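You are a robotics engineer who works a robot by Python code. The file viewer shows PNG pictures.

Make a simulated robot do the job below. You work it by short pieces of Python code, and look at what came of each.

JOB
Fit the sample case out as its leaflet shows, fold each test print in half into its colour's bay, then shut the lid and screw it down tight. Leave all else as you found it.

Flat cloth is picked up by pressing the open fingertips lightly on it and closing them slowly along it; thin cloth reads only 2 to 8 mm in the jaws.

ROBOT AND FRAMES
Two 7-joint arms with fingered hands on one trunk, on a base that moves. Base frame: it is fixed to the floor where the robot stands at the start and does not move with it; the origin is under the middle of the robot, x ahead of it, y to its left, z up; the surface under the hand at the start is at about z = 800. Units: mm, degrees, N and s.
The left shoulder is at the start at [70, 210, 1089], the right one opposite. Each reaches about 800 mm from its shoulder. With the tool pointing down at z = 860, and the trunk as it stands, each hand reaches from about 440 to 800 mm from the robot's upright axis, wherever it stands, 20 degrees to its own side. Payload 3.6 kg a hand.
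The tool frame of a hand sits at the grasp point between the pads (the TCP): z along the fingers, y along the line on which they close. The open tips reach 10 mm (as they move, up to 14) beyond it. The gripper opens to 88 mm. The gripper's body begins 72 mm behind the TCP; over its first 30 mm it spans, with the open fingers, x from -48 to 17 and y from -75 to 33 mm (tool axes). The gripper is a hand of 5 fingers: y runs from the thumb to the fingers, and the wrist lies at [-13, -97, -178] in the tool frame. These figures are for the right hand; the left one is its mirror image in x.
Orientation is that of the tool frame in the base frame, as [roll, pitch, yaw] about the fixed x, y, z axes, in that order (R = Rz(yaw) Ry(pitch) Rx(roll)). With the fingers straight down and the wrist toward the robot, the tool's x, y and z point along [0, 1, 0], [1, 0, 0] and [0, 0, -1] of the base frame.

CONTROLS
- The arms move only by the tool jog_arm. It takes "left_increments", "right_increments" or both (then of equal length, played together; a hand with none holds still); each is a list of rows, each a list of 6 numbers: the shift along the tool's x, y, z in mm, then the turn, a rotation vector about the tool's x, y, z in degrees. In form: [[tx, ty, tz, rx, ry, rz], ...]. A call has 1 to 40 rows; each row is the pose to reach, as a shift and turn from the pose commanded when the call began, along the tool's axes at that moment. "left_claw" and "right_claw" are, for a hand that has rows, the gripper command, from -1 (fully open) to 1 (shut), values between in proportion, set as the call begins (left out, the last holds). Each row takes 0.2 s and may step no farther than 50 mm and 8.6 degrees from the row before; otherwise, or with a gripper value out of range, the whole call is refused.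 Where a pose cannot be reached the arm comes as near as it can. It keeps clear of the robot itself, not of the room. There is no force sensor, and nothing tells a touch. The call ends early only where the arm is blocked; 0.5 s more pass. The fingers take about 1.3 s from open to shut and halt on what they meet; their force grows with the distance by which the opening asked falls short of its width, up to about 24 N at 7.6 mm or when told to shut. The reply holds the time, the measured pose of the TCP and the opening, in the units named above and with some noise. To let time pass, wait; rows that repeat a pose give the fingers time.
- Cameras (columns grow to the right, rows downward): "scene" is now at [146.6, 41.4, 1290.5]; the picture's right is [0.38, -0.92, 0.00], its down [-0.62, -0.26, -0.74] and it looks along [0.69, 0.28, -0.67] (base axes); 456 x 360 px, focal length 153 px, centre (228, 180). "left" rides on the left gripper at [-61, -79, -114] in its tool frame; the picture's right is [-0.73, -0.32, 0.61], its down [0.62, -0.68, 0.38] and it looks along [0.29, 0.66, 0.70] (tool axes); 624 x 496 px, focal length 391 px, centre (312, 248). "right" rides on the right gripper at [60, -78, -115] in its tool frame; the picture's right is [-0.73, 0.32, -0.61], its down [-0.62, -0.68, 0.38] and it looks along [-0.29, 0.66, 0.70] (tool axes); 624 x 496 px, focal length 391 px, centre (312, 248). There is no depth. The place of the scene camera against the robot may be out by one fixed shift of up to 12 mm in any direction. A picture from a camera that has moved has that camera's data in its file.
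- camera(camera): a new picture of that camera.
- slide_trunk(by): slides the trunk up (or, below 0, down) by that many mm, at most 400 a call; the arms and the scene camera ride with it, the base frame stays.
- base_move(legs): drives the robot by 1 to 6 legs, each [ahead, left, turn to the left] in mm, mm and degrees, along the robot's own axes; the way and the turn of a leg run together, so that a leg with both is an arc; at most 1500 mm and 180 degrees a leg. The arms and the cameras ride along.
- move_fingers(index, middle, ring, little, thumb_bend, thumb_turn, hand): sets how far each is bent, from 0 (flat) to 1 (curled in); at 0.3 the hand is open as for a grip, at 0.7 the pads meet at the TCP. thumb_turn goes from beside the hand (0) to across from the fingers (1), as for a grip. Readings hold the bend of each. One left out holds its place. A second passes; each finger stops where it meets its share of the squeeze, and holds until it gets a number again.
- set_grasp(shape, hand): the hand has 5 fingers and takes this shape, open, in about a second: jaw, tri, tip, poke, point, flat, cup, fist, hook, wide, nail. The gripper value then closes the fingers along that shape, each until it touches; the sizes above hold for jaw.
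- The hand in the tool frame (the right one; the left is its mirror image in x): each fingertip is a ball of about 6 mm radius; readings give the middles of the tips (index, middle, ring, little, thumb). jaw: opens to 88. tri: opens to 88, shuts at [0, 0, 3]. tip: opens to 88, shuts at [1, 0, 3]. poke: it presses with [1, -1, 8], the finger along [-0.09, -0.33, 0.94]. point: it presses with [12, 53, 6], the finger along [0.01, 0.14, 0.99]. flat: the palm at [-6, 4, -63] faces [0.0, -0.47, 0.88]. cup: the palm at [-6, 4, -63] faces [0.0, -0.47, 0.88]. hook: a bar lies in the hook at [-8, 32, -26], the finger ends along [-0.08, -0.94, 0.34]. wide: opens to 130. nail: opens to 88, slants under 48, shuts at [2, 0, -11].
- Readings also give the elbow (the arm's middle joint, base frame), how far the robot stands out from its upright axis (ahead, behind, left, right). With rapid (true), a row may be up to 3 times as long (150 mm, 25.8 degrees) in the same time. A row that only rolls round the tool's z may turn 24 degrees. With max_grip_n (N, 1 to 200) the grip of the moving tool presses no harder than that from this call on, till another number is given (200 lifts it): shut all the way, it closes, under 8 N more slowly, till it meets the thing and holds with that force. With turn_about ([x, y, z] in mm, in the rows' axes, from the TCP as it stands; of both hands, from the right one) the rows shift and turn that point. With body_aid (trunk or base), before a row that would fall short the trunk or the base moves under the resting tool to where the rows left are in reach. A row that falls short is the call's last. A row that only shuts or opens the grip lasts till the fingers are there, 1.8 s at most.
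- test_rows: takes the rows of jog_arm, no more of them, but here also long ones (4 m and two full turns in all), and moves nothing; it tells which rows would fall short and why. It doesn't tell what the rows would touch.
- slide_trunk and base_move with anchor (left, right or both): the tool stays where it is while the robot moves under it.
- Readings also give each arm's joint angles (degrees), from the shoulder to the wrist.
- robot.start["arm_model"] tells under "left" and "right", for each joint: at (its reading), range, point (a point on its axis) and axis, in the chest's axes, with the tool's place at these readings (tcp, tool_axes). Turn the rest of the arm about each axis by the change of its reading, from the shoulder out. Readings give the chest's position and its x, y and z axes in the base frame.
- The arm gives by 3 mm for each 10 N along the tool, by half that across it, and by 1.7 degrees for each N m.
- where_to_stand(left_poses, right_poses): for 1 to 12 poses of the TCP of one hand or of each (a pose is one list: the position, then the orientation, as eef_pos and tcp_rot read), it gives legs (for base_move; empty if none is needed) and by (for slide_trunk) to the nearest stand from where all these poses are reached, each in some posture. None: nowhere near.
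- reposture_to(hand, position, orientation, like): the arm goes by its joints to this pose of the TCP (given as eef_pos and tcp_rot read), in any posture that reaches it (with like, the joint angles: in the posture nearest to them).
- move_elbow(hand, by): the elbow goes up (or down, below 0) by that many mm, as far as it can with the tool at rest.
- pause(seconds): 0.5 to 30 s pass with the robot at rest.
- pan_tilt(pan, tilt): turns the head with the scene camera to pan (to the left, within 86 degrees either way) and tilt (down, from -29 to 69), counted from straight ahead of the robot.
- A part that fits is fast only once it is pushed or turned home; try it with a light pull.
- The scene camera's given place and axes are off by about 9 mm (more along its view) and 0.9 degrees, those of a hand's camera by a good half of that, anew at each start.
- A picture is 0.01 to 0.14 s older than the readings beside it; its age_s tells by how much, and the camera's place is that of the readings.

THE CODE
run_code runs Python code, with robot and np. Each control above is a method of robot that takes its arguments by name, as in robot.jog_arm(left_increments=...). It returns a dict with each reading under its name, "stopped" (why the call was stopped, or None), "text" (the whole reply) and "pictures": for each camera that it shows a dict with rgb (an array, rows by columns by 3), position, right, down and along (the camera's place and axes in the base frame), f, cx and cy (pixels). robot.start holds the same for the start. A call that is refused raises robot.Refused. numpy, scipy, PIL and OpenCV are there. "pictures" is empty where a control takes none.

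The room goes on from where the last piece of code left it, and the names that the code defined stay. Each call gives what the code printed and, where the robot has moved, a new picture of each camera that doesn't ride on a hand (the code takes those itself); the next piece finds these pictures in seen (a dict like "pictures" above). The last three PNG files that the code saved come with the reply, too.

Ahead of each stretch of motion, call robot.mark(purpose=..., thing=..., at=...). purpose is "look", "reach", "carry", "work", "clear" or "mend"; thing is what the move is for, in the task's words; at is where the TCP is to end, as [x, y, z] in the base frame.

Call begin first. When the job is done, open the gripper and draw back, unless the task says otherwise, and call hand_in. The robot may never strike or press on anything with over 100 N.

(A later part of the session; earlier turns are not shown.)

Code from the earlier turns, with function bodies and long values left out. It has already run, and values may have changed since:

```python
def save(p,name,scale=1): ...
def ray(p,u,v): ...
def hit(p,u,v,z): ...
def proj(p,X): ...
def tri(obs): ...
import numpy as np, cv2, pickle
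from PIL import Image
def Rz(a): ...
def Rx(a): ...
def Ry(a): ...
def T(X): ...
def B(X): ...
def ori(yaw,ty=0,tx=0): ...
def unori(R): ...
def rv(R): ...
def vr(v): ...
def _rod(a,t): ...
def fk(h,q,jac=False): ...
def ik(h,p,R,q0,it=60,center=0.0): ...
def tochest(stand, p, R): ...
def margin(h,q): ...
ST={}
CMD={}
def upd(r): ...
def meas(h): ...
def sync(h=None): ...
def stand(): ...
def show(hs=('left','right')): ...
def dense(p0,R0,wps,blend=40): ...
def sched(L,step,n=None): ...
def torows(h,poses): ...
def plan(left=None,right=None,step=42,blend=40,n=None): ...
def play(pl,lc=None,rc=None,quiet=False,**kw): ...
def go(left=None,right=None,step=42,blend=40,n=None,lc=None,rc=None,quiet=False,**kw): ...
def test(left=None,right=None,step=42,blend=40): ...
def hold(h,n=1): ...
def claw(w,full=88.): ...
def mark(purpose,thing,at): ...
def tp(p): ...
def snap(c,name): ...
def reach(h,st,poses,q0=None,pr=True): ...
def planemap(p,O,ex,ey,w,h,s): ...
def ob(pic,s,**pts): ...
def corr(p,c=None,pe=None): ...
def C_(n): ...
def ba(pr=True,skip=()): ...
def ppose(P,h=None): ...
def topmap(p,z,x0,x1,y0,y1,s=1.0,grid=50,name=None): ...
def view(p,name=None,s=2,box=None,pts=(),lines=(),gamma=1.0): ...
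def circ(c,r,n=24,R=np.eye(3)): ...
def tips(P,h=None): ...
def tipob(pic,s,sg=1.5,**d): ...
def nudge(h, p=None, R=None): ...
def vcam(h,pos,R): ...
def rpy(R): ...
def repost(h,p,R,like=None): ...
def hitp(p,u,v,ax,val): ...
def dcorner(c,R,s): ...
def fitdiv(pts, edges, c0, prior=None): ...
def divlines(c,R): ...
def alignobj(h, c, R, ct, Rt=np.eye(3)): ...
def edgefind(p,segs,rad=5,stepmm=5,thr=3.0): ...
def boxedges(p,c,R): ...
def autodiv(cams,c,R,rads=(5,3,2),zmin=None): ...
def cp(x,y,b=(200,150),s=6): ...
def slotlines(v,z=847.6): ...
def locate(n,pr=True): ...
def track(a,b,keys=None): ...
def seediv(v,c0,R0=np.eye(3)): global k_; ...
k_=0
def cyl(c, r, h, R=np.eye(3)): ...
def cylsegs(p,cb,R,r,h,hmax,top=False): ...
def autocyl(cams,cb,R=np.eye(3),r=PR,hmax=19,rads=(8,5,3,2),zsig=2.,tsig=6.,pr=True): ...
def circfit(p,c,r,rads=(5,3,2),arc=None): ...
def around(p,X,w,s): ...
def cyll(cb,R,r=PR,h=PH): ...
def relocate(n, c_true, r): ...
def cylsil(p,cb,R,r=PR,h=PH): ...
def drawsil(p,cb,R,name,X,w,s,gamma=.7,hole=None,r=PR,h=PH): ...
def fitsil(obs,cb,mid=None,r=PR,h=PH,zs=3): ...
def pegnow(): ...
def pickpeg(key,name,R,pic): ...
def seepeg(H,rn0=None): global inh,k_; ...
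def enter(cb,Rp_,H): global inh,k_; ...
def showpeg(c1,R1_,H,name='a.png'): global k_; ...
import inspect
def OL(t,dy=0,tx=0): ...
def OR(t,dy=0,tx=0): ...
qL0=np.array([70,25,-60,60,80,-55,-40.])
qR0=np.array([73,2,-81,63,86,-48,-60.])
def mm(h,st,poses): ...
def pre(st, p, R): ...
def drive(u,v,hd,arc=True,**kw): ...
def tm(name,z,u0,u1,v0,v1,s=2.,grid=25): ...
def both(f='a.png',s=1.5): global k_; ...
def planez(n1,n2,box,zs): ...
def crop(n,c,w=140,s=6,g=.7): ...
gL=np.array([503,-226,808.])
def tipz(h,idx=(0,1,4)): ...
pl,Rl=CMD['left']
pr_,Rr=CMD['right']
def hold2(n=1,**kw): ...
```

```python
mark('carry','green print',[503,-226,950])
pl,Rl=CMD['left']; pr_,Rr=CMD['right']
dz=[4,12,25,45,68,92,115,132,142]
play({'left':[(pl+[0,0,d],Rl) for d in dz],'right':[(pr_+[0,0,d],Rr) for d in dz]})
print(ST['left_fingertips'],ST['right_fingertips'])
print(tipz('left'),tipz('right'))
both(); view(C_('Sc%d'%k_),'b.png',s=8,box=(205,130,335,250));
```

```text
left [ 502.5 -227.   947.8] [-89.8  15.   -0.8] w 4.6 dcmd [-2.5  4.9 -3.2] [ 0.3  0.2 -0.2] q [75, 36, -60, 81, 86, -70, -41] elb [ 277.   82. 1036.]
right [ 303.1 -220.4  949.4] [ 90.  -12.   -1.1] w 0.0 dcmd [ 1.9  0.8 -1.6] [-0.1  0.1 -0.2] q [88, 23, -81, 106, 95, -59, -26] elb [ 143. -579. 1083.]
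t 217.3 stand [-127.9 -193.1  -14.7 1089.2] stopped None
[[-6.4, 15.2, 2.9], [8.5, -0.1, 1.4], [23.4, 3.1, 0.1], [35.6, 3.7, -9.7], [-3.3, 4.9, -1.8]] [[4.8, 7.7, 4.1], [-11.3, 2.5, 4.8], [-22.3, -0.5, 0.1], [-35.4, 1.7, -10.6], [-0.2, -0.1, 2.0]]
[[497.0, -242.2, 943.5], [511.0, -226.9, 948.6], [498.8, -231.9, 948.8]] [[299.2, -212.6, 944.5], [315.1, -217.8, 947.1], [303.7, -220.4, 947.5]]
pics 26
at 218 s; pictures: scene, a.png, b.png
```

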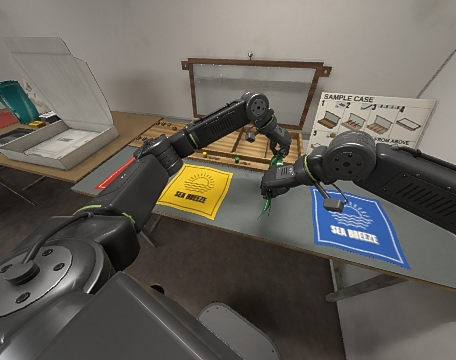

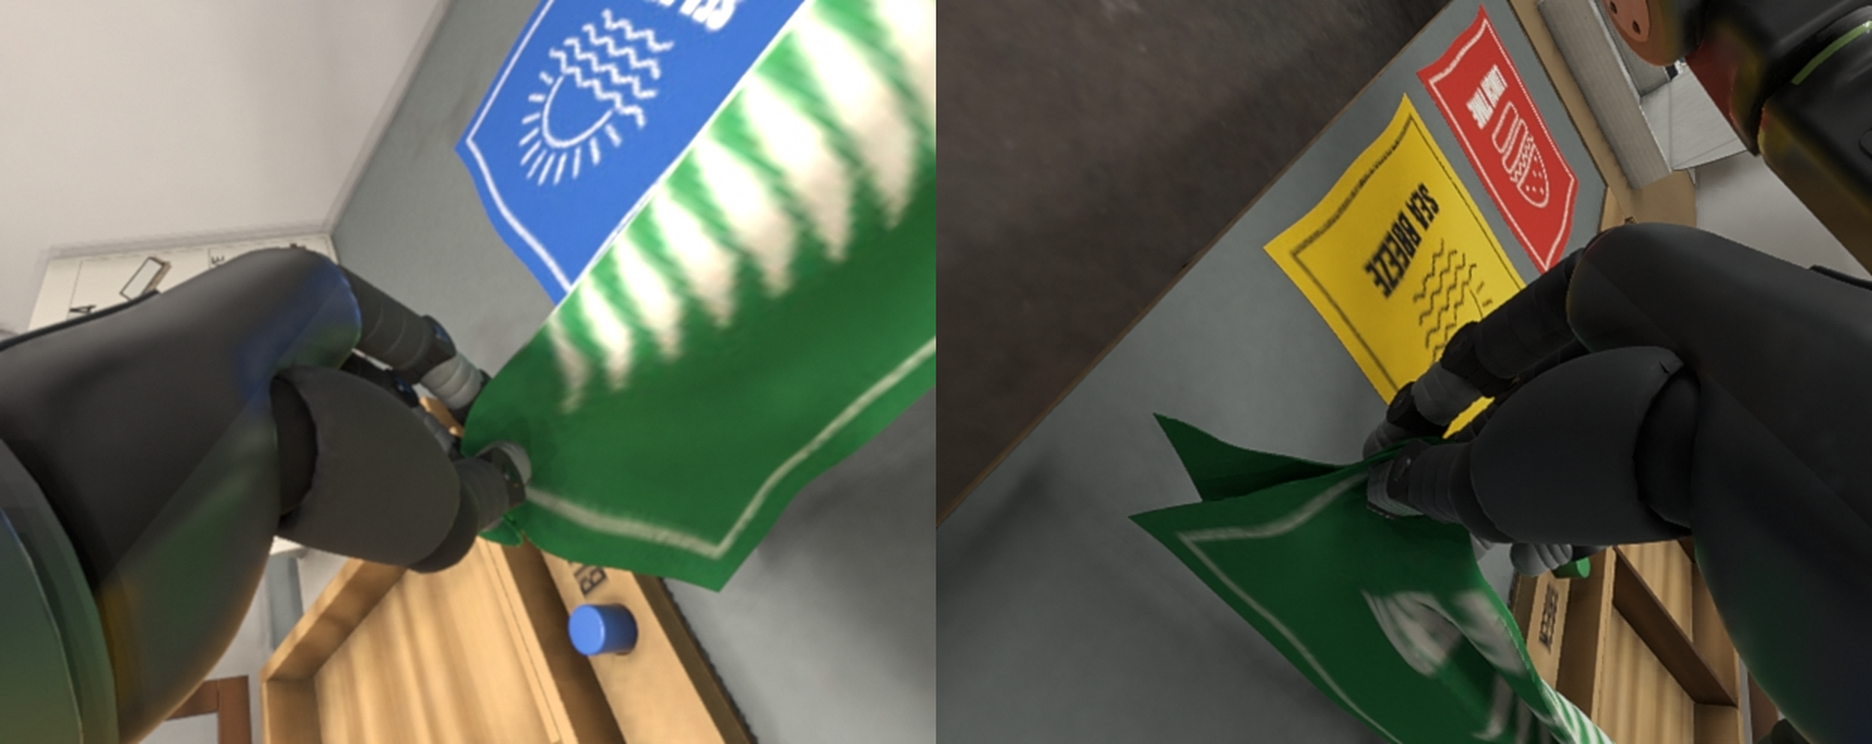

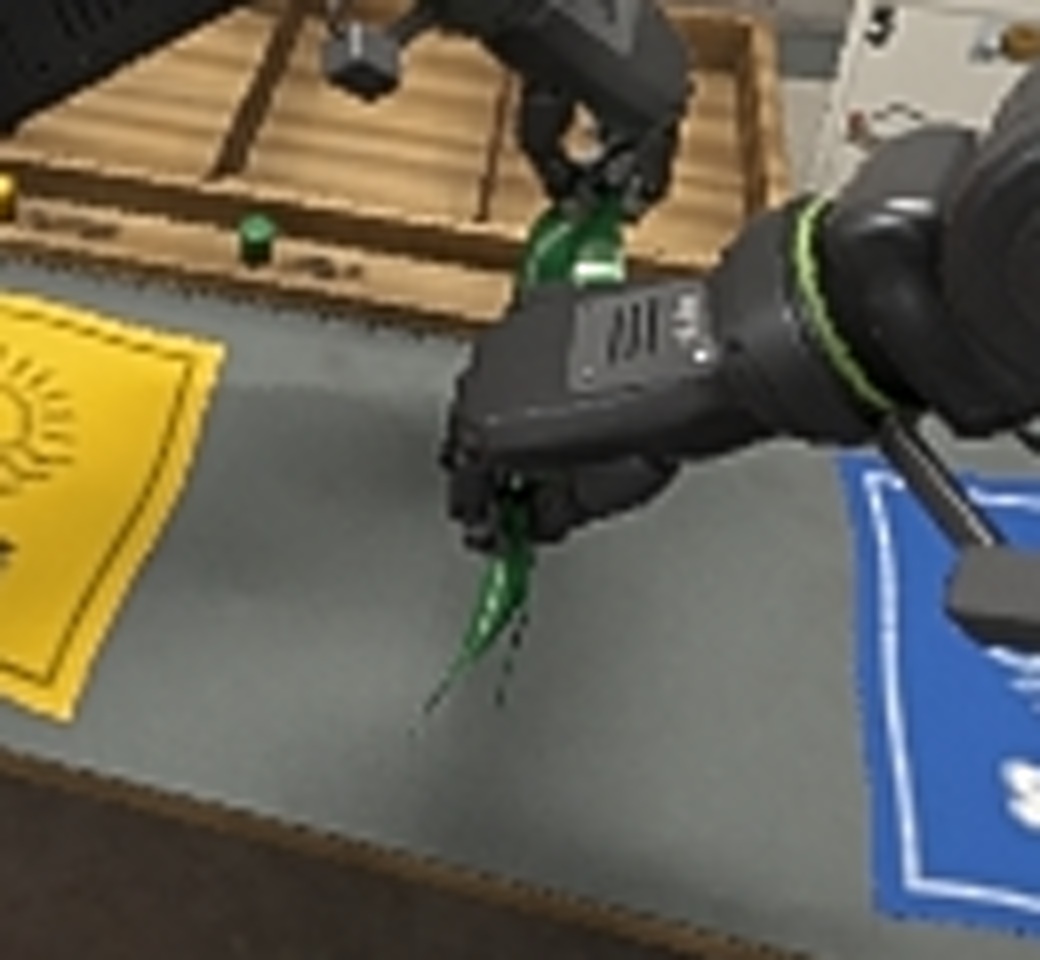

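```python
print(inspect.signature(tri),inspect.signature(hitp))
def tri2(obs):
    A=np.zeros((3,3)); b=np.zeros(3)
    for n,(x,y) in obs:
        c=C_(n); d=c['along']+c['right']*(x-c['cx'])/c['f']+c['down']*(y-c['cy'])/c['f']; d/=np.linalg.norm(d)
        M=np.eye(3)-np.outer(d,d); A+=M; b+=M@c['position']
    return np.linalg.solve(A,b)
def onv(n,x,y,v):
    c=C_(n); d=c['along']+c['right']*(x-c['cx'])/c['f']+c['down']*(y-c['cy'])/c['f']; return c['position']+d*(v-c['position'][1])/d[1]
print(tri2([('Rc26',(146,275.3)),('Sc26',(256.0,221.4))]),tri2([('Rc26',(129.3,344.7)),('Sc26',(266.8,218))]))
for v in (-205,-215,-225,-235): print(v,onv('Lc26',480,393,v),onv('Lc26',344,362,v))
```

```text
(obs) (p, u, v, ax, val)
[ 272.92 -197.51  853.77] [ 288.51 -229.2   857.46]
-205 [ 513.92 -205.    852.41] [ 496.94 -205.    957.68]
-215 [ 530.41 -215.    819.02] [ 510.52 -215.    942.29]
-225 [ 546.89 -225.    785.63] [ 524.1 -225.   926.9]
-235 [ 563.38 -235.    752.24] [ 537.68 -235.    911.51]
at 218 s; pictures: none, as the robot has not moved
```

```python
def u0max(hd): return 250-177*np.cos(np.radians(40+hd))-14
vb=-109
def lpath(u,s=1): return [np.array([u,vb+s*47,965.]),np.array([u,vb+s*69,906.]),np.array([u,vb-s*26,830.])]
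for hd in (-14,-18,-22):
  for zc in (1089,1050):
    for dv in (-40,-10,20):
      st=[u0max(hd),vb+dv,hd,zc]
      l=[mm('left',st,[(p,OL(t,dy)) for p in lpath(858)]) for t,dy in ((20,15),(25,10),(25,20),(30,0),(30,10))]
      r=[mm('right',st,[(p,OR(t,dy)) for p in lpath(659)]) for t,dy in ((12,0),(20,0),(12,-12),(20,-12))]
      print(hd,round(st[0]),zc,dv,'L',np.round(l),'R',np.round(r))
```

```text
-14 77 1089 -40 L [-9. 17. 21. 15. 21.] R [1. 8. 5. 9.]
-14 77 1089 -10 L [-37.  -0.  22.  -2.  22.] R [ 8. 14. 12. 15.]
-14 77 1089 20 L [-79. -37.   7. -38.  19.] R [14. 19. 17. 20.]
-14 77 1050 -40 L [ 8. 13. 18. 12. 18.] R [-1.  8.  5.  9.]
-14 77 1050 -10 L [-12.  14.  19.  13.  19.] R [ 8. 14. 12. 15.]
-14 77 1050 20 L [-39. -10.  19.  -6.  20.] R [12. 19. 17. 20.]
-18 72 1089 -40 L [15. 17. 21. 16. 21.] R [-81. -36. -68.   1.]
-18 72 1089 -10 L [ 7. 18. 22. 17. 22.] R [-33.   5.   2.   7.]
-18 72 1089 20 L [-21.   8.  22.  10.  23.] R [ 4. 11.  9. 13.]
-18 72 1050 -40 L [12. 14. 18. 13. 19.] R [-95. -36. -61.   1.]
-18 72 1050 -10 L [12. 15. 19. 14. 19.] R [-34.   5.   2.   7.]
-18 72 1050 20 L [ 2. 16. 19. 15. 20.] R [ 3. 11.  8. 13.]
-22 68 1089 -40 L [15. 17. 21. 16. 22.] R [-190. -174. -218. -146.]
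-22 68 1089 -10 L [16. 18. 22. 18. 22.] R [-138.  -66. -106.  -40.]
-22 68 1089 20 L [17. 19. 22. 19. 23.] R [-67.   1. -20.   5.]
-22 68 1050 -40 L [12. 14. 18. 13. 19.] R [-171. -108. -212. -169.]
-22 68 1050 -10 L [13. 15. 19. 15. 19.] R [-135.  -73.  -63.  -38.]
-22 68 1050 20 L [14. 16. 19. 16. 20.] R [-66.   1. -28.   5.]
at 218 s; pictures: none, as the robot has not moved
```

```python
SP=[68,vb-5,-16]
RLp=OL(25,14); RRq=OR(16,-8)
reach('left',SP+[1089],[(p,RLp) for p in lpath(858)],q0=qL0); reach('right',SP+[1089],[(p,RRq) for p in lpath(659)],q0=qR0)
wl=pre(SP,[858,-62,965],RLp); wr=pre(SP,[659,-62,965],RRq)
wl=nudge('left',*wl); wr=nudge('right',*wr)
print(np.round(wl[0]),np.round(wr[0]))
test(left=[wl],right=[wr]);
```

```text
[858. -62. 965.] [-76.  25.   0.] q [86, 27, -65, 37, 87, -62, -65] e 0.0 0.0 m 19 elb [ 497.  103. 1084.]
   [858. -40. 906.] [-76.  25.   0.] q [80, 31, -64, 39, 89, -57, -68] e 0.0 0.0 m 24 elb [ 492.  120. 1053.]
   [ 858. -135.  830.] [-76.  25.   0.] q [79, 8, -57, 9, 86, -48, -81] e 1.3 0.1 m 7 elb [ 488.   -1. 1045.]
   [659. -62. 965.] [ 82. -16.   0.] q [91, -11, -81, 50, 98, -60, -45] e 0.0 0.0 m 12 elb [ 383. -335. 1102.]
   [659. -40. 906.] [ 82. -16.   0.] q [85, -15, -82, 46, 93, -56, -47] e 0.0 0.0 m 8 elb [ 382. -315. 1068.]
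   [ 659. -135.  830.] [ 82. -16.   0.] q [75, 0, -81, 58, 90, -53, -53] e 0.0 0.0 m 23 elb [ 369. -393. 1015.]
[ 663. -128.  968.] [ 460. -128.  967.]
every row is in reach
left fingertips at the last pose, as now bent (base frame): [[628.0, 255.0, 961.0], [625.0, 274.0, 969.0], [635.0, 281.0, 976.0], [641.0, 286.0, 991.0], [619.0, 262.0, 967.0]]
right fingertips at the last pose, as now bent (base frame): [[448.0, 158.0, 960.0], [464.0, 161.0, 963.0], [475.0, 162.0, 971.0], [482.0, 168.0, 984.0], [455.0, 153.0, 963.0]]
at 218 s; pictures: scene
```

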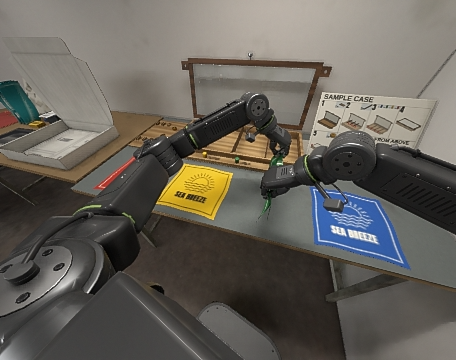

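```python
RLp=OL(27,18); RRq=OR(16,-8)
wl=nudge('left',*pre(SP,[858,-62,965],RLp)); wr=nudge('right',*pre(SP,[659,-62,965],RRq))
mark('carry','green print',[858,-135,830])
go(left=[wl],right=[wr],step=25,quiet=True)
drive(*SP); show()
print(ST['left_fingertips'],ST['right_fingertips'])
both(); view(C_('Sc%d'%k_),'b.png',s=6,box=(200,90,400,240));
```

```text
stand [  81.24 -117.04  -16.   1087.6 ]
left [870.4 -66.6 967.8] [-72.5  27.2   0. ] w 2.0 dcmd [-1.1  5.5 -1.3] [ 0.4  0.2 -0.5] q [83, 29, -58, 46, 76, -62, -55] elb [ 506.  112. 1069.]
right [672.5 -64.1 963.4] [ 81.8 -16.   -0.2] w 0.0 dcmd [ 4.2  1.  -4. ] [-0.1  0.3 -0.5] q [93, -10, -83, 51, 100, -59, -45] elb [ 398. -340. 1105.]
t 222.8 stand [  81.2 -117.   -16.  1087.6] stopped None
[[-4.5, 14.8, 4.1], [8.7, -3.8, 1.7], [23.2, 1.4, 0.2], [36.5, 2.8, -9.5], [-3.8, 3.7, -1.8]] [[4.8, 7.7, 4.1], [-11.3, 2.5, 4.8], [-22.3, -0.5, 0.1], [-35.4, 1.7, -10.6], [0.4, 0.9, 1.9]]
pics 27
at 223 s; pictures: scene, a.png, b.png
```

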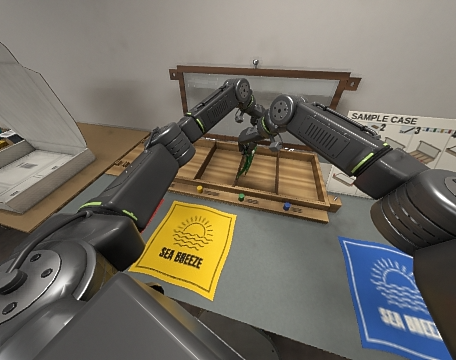

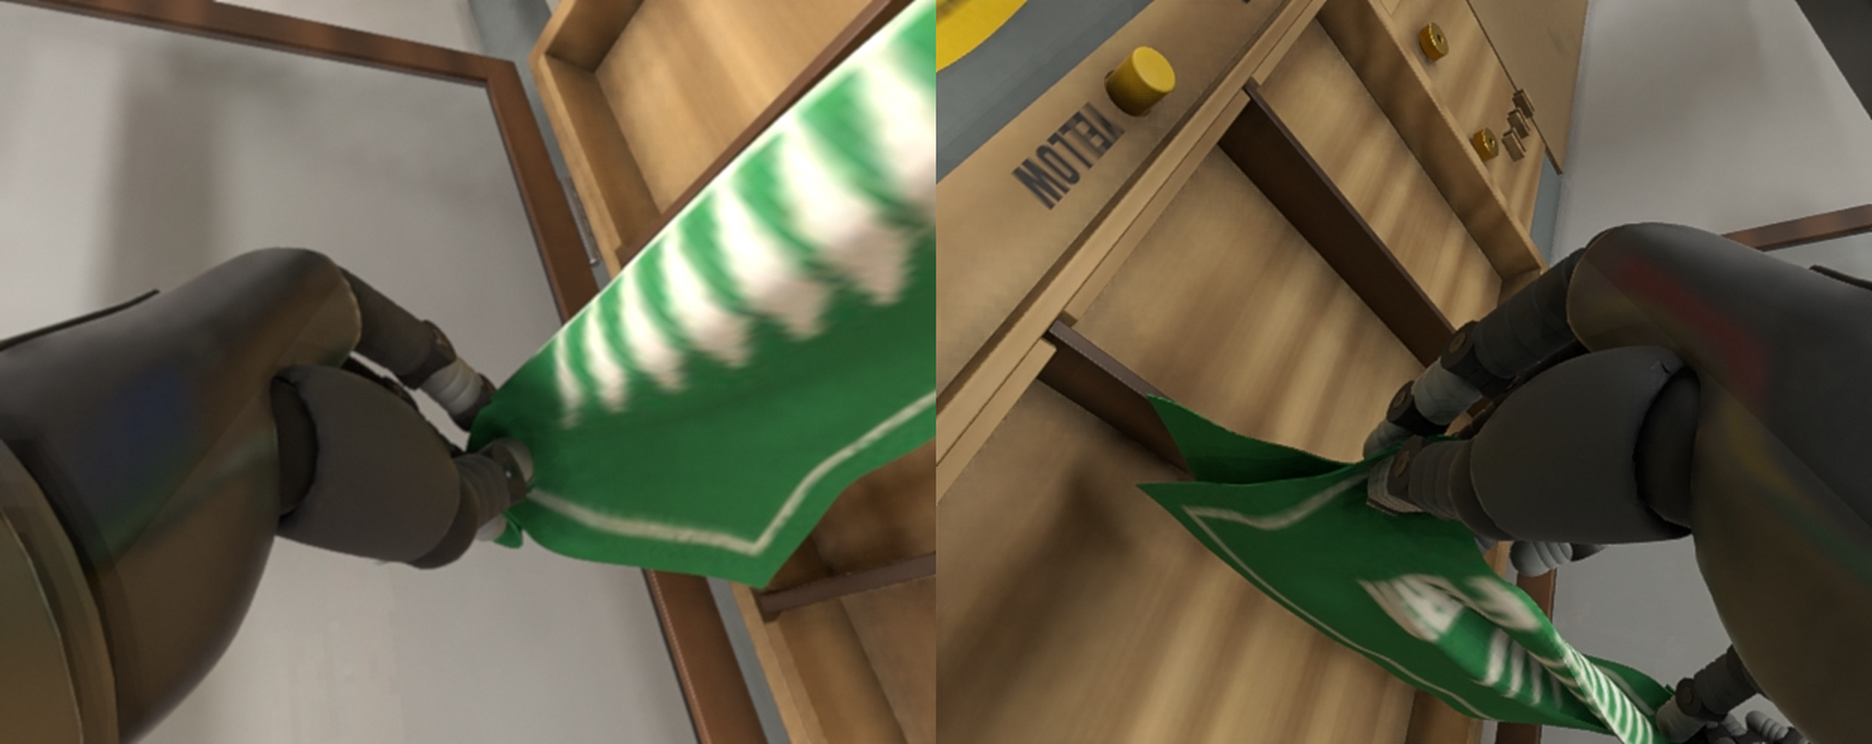

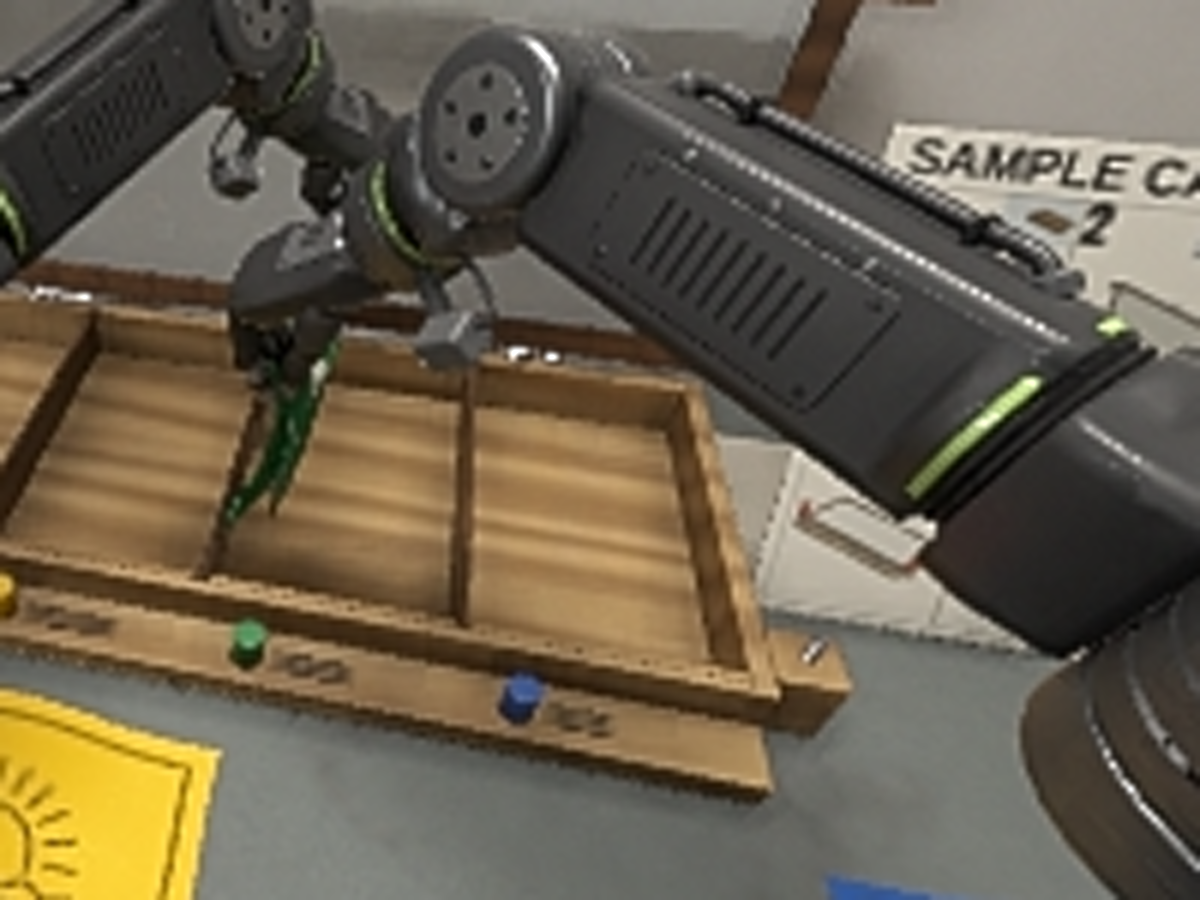

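```python
print(tri2([('Rc27',(140.7,264)),('Sc27',(237.2,176.8))]),tri2([('Rc27',(134,324)),('Sc27',(244.8,175.5))]))
def onr(n,x,y,p,r):
    c=C_(n); d=c['along']+c['right']*(x-c['cx'])/c['f']+c['down']*(y-c['cy'])/c['f']; d/=np.linalg.norm(d); o=c['position']-p
    b=o@d; return c['position']+d*(-b+np.sqrt(b*b-(o@o-r*r)))
pl=meas('left')[0]; pr_=meas('right')[0]
for r in (90,96,102): print(r,onr('Lc27',510,391.3,pl,r),onr('Rc27',359,479,pl,r))
box=[[619,-31,847.6],[897.5,-31,847.6],[897.5,-187,847.6],[619,-187,847.6],[619,-25,847.6],[619,131,847.6]]
view(C_('Lc27'),'a.png',s=1.5,pts=box); view(C_('Rc27'),'b.png',s=1.5,pts=box);
```

```text
[645.31 -37.62 870.49] [655.97 -65.13 873.83]
90 [869.56 -31.47 884.94] [850.83 -84.06 881.7 ]
96 [874.46 -31.8  878.42] [864.22 -82.04 873.25]
102 [879.12 -32.12 872.2 ] [874.39 -80.51 866.84]
at 223 s; pictures: a.png, b.png
```

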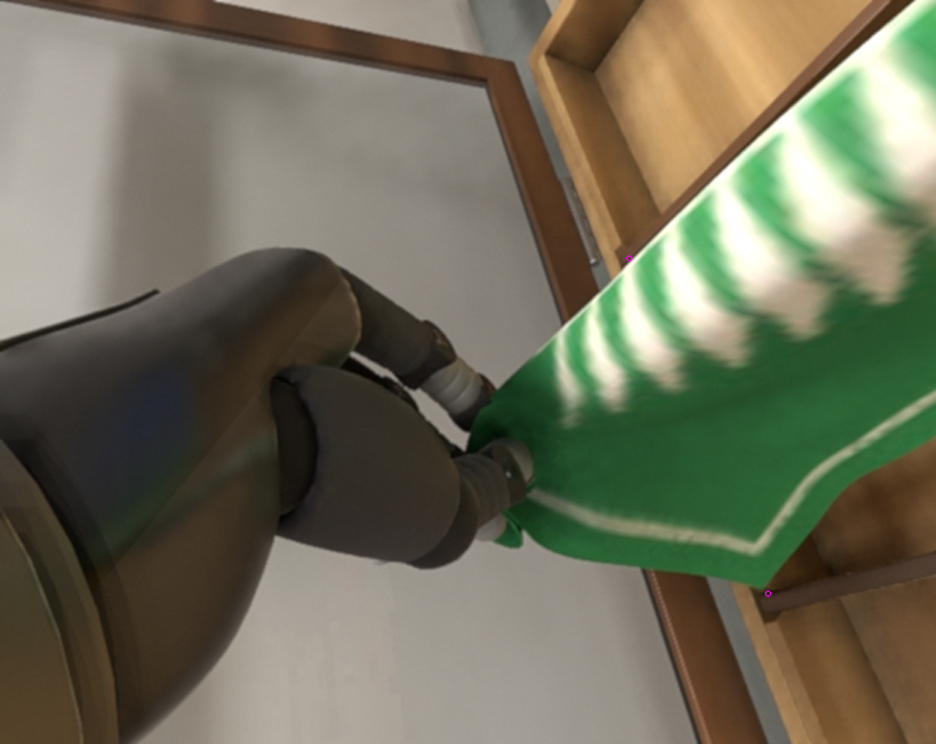

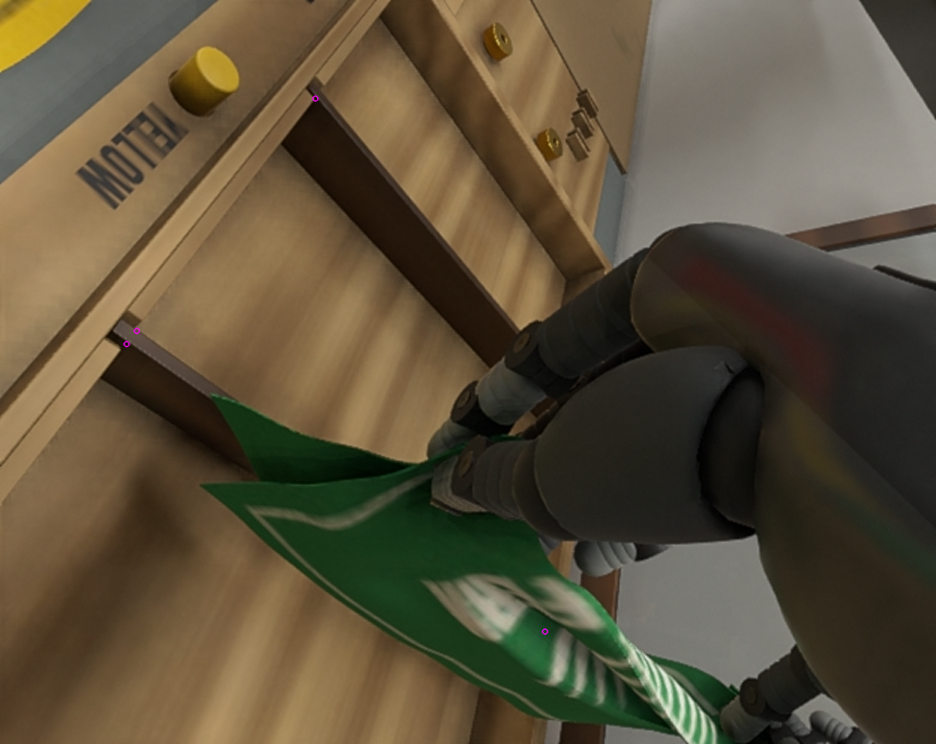

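```python
def laypath(vl,uf=856.,un=658.,s=1):
    # vl: inner face of the divider at which the hems land; the fold goes toward -s*v
    prof=[(46,40,950),(45,39,935),(38,34,924),(22,22,916),(8,11,910),(10,13,905),(22,25,899),(38,40,890),(54,55,878),(70,70,864),(84,84,850),(94,94,838),(100,100,830)]
    return [np.array([uf,vl-s*a,z]) for a,b,z in prof],[np.array([un,vl-s*b,z]) for a,b,z in prof]
Lp,Rp=laypath(-31)
LW=[nudge('left',p,RLp) for p in Lp]; RW=[nudge('right',p,RRq) for p in Rp]
play({'left':LW,'right':RW})
both(); view(C_('Sc%d'%k_),'b.png',s=8,box=(200,110,340,220));
```

```text
left [ 855.  -131.9  830.1] [-72.   27.1   0.1] w 2.3 dcmd [-2.1  4.6 -1.2] [ 0.5  0.1 -0.4] q [70, 23, -60, 46, 68, -47, -50] elb [ 498.   80. 1002.]
right [ 658.2 -132.   831.1] [ 81.8 -15.9  -0.2] w 0.0 dcmd [ 4.4 -0.  -2.9] [ 0.1  0.4 -0.7] q [79, 3, -89, 65, 94, -48, -47] elb [ 385. -411. 1031.]
t 227.5 stand [  82.5 -117.8  -16.  1087. ] stopped None
pics 28
at 228 s; pictures: scene, a.png, b.png
```

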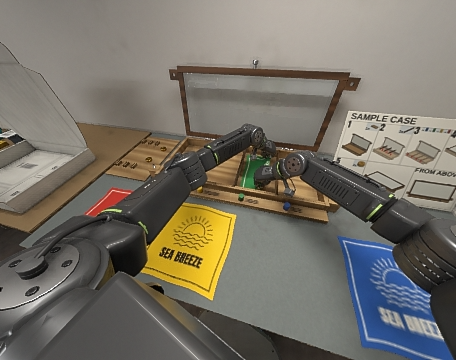

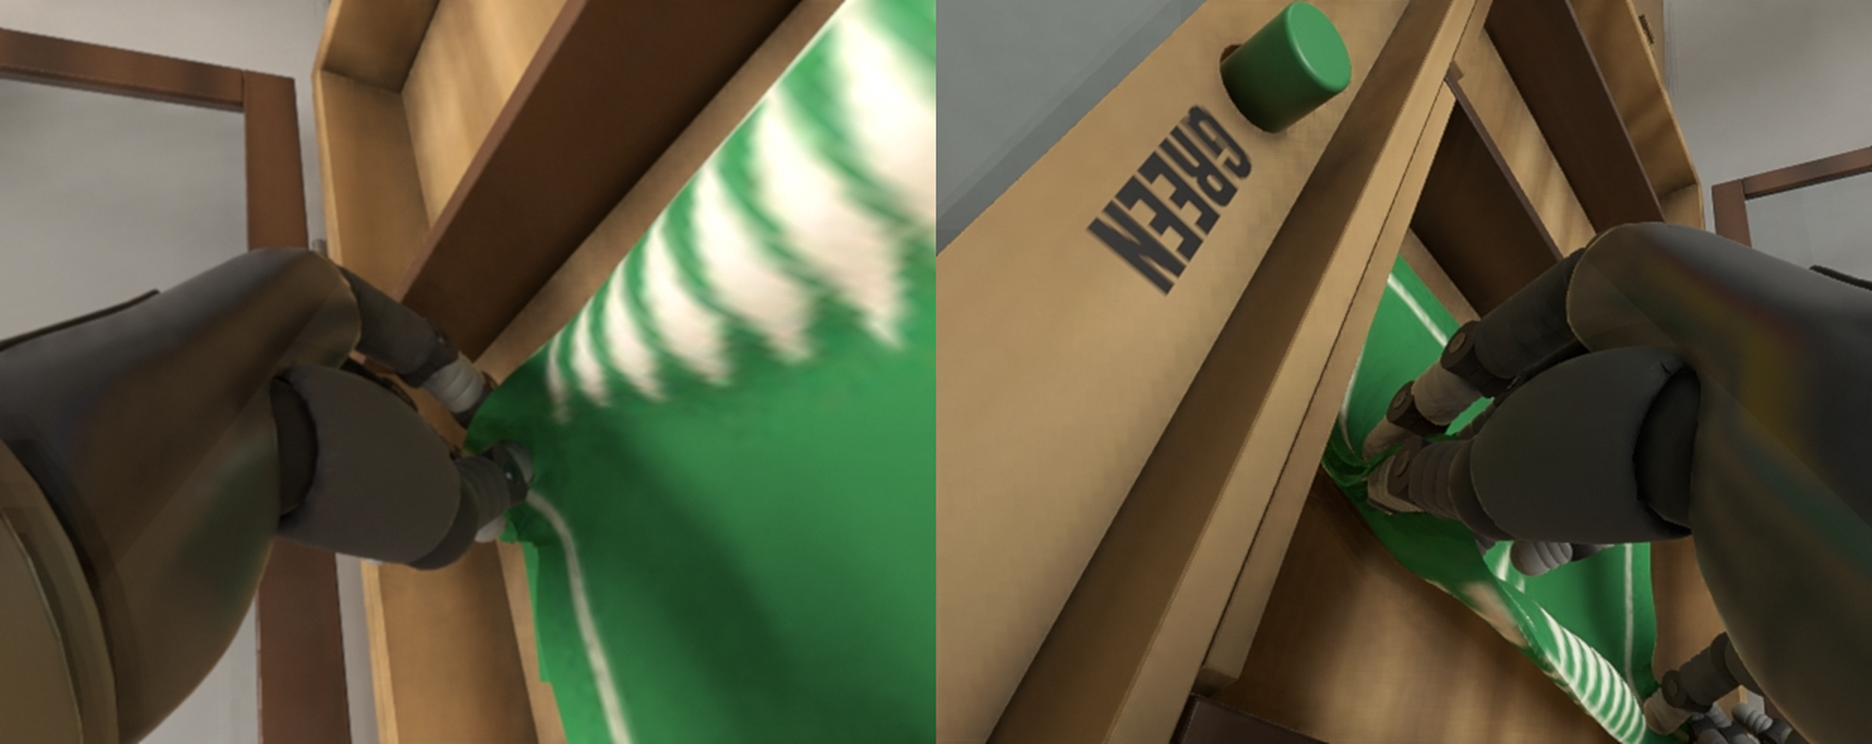

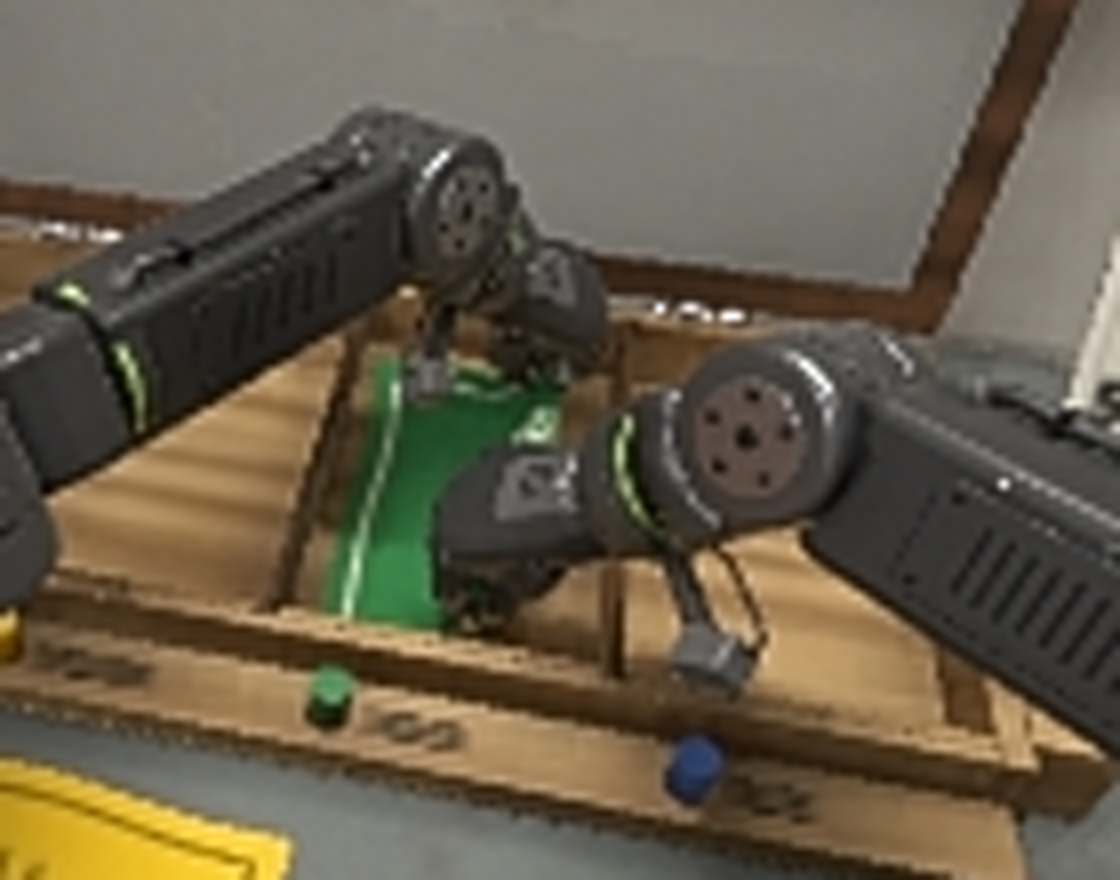

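```python
mark('clear','green print',[856,-140,915])
pl,Rl=CMD['left']; pr_,Rr=CMD['right']
off=[[0,0,0],[0,-1,1],[0,-3,3],[0,-7,10],[0,-12,24],[0,-15,45],[0,-15,70],[0,-15,90]]
play({'left':[(pl+o,Rl) for o in off],'right':[(pr_+o,Rr) for o in off]},lc=claw(44),rc=claw(44))
both(); view(C_('Sc%d'%k_),'b.png',s=8,box=(200,110,340,220));
```

```text
left [ 856.8 -145.1  917.4] [-71.9  27.    0.2] w 43.9 dcmd [-0.3  6.3 -3.9] [ 0.5  0.3 -0.3] q [79, 22, -62, 48, 70, -55, -46] elb [ 508.   75. 1045.]
right [ 659.9 -146.2  917.9] [ 81.8 -15.6  -0.1] w 43.7 dcmd [ 6.   0.8 -6.1] [ 0.1  0.7 -0.7] q [87, 6, -84, 68, 98, -56, -44] elb [ 385. -425. 1080.]
t 230.6 stand [  82.7 -118.   -16.  1087.4] stopped None
pics 29
at 231 s; pictures: scene, a.png, b.png
```

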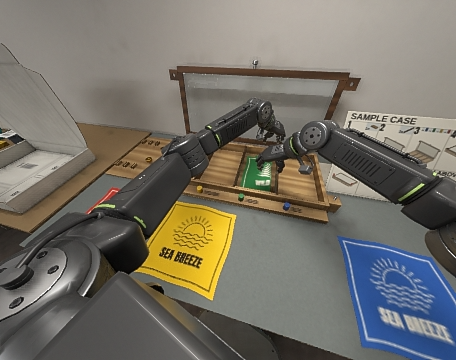

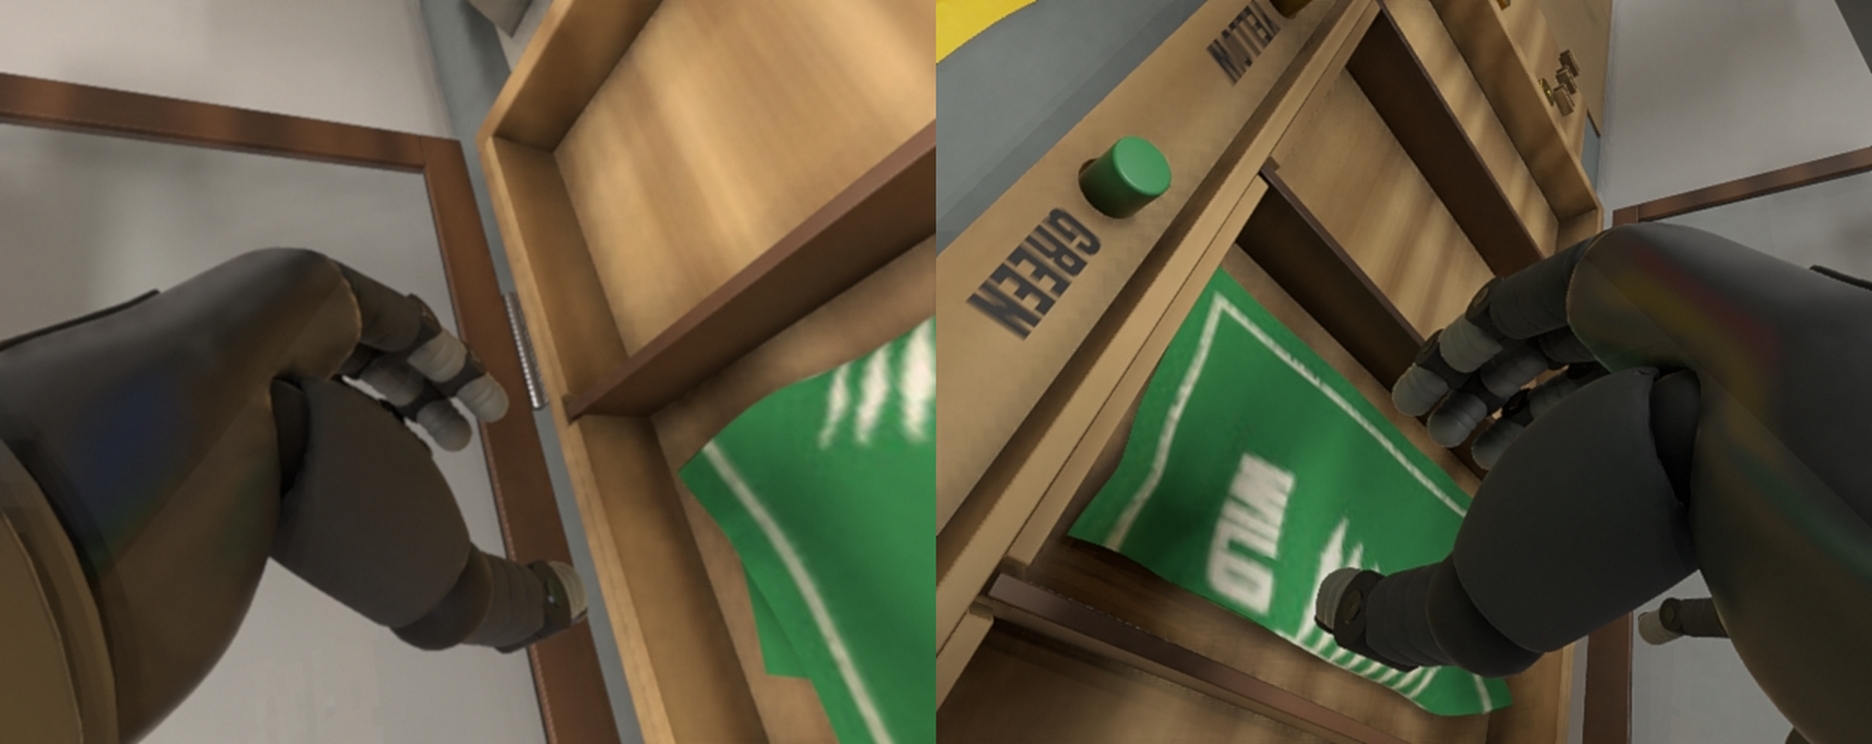

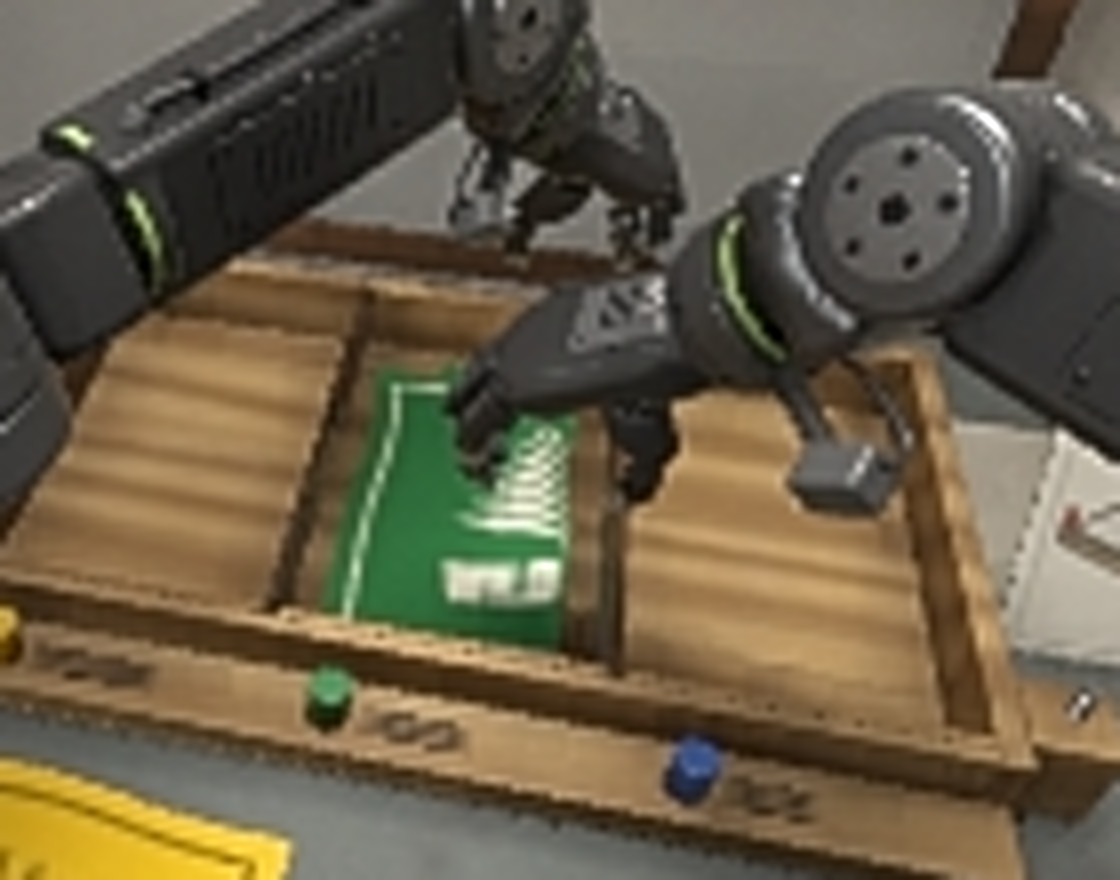

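```python
ims=[tm(n,811,600,920,-210,-10,s=2.5,grid=20) for n in ('Lc29','Rc29','Sc29')]
Image.fromarray(np.hstack(ims)).save('a.png')
ims=[tm(n,811,600,920,-210,-10,s=2.5,grid=20) for n in ('Lc28','Rc28')]
Image.fromarray(np.hstack(ims)).save('b.png')
```

```text
at 231 s; pictures: a.png, b.png
```

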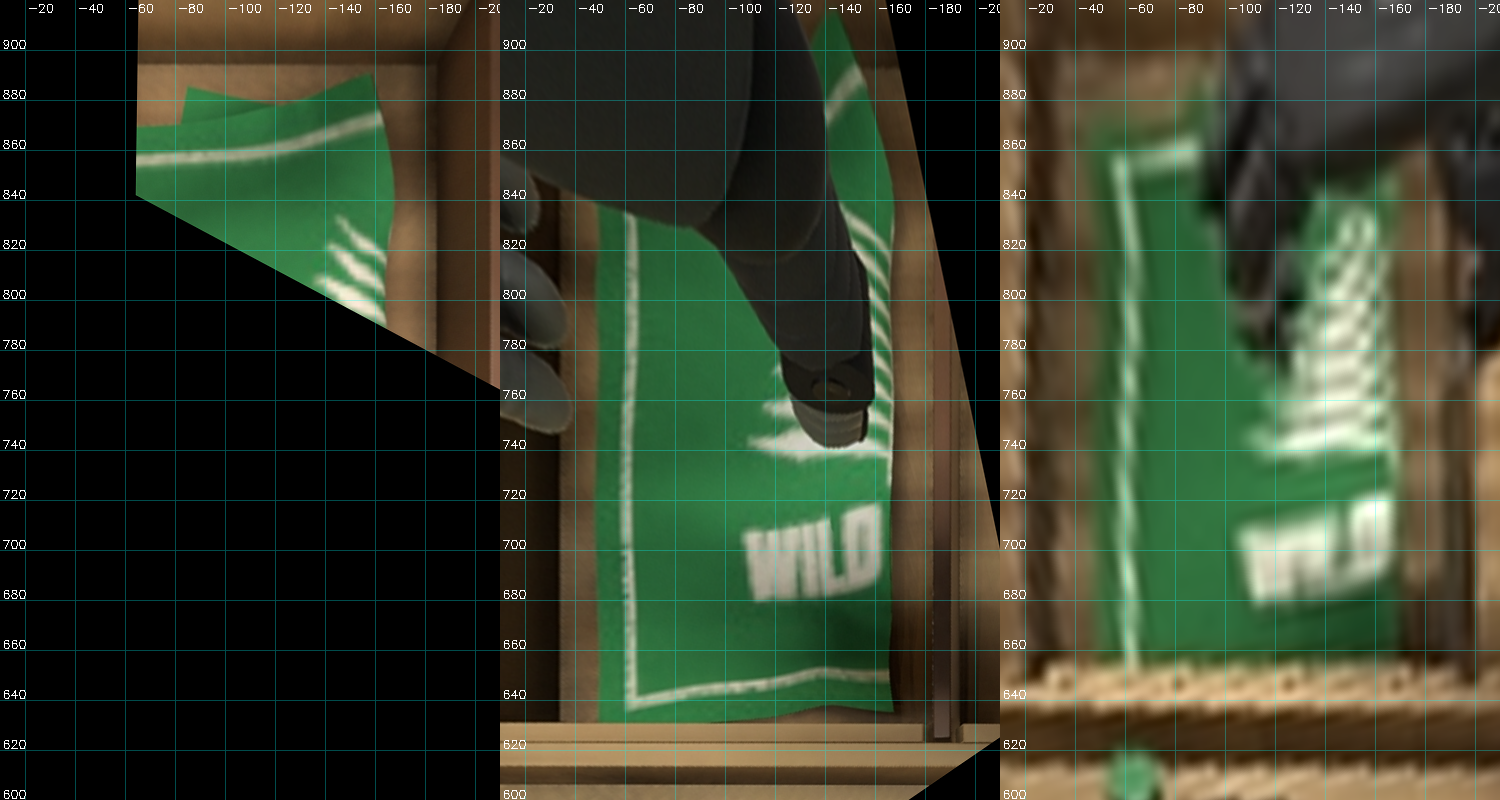

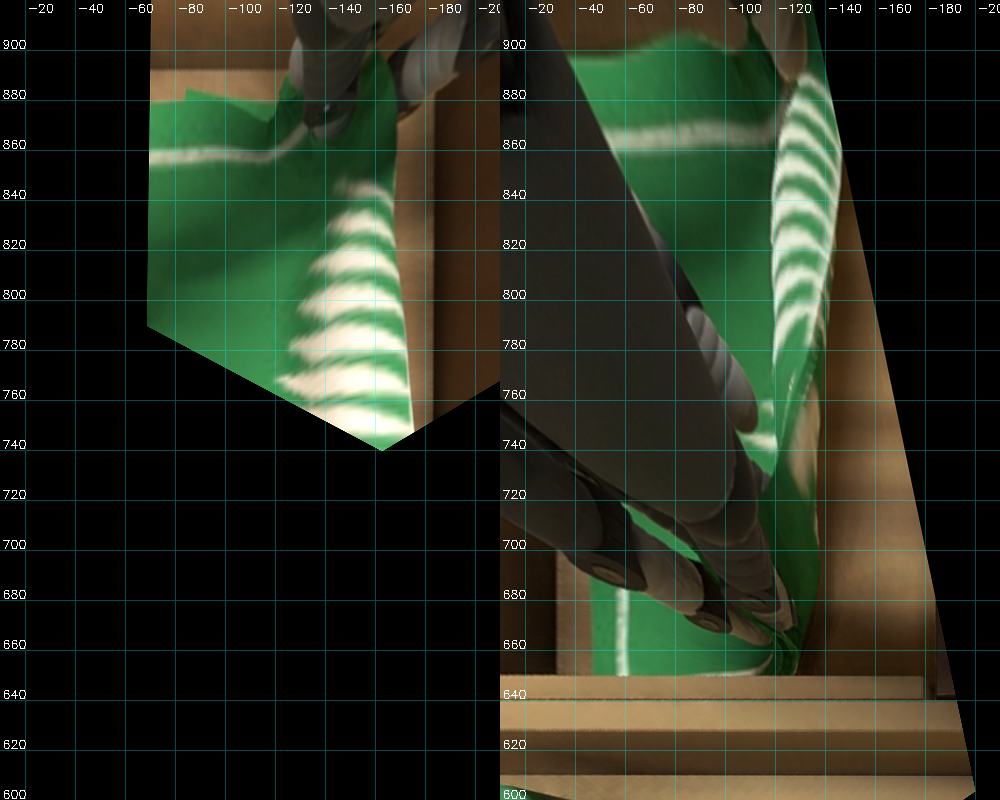

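```python
view(C_('Lc29'),'a.png',s=5,box=(420,250,624,496),gamma=.75)
view(C_('Rc29'),'b.png',s=4,box=(60,160,420,496),gamma=.6)
view(C_('Lc28'),'c.png',s=5,box=(280,270,480,496),gamma=.75);
```

```text
at 231 s; pictures: a.png, b.png, c.png
```

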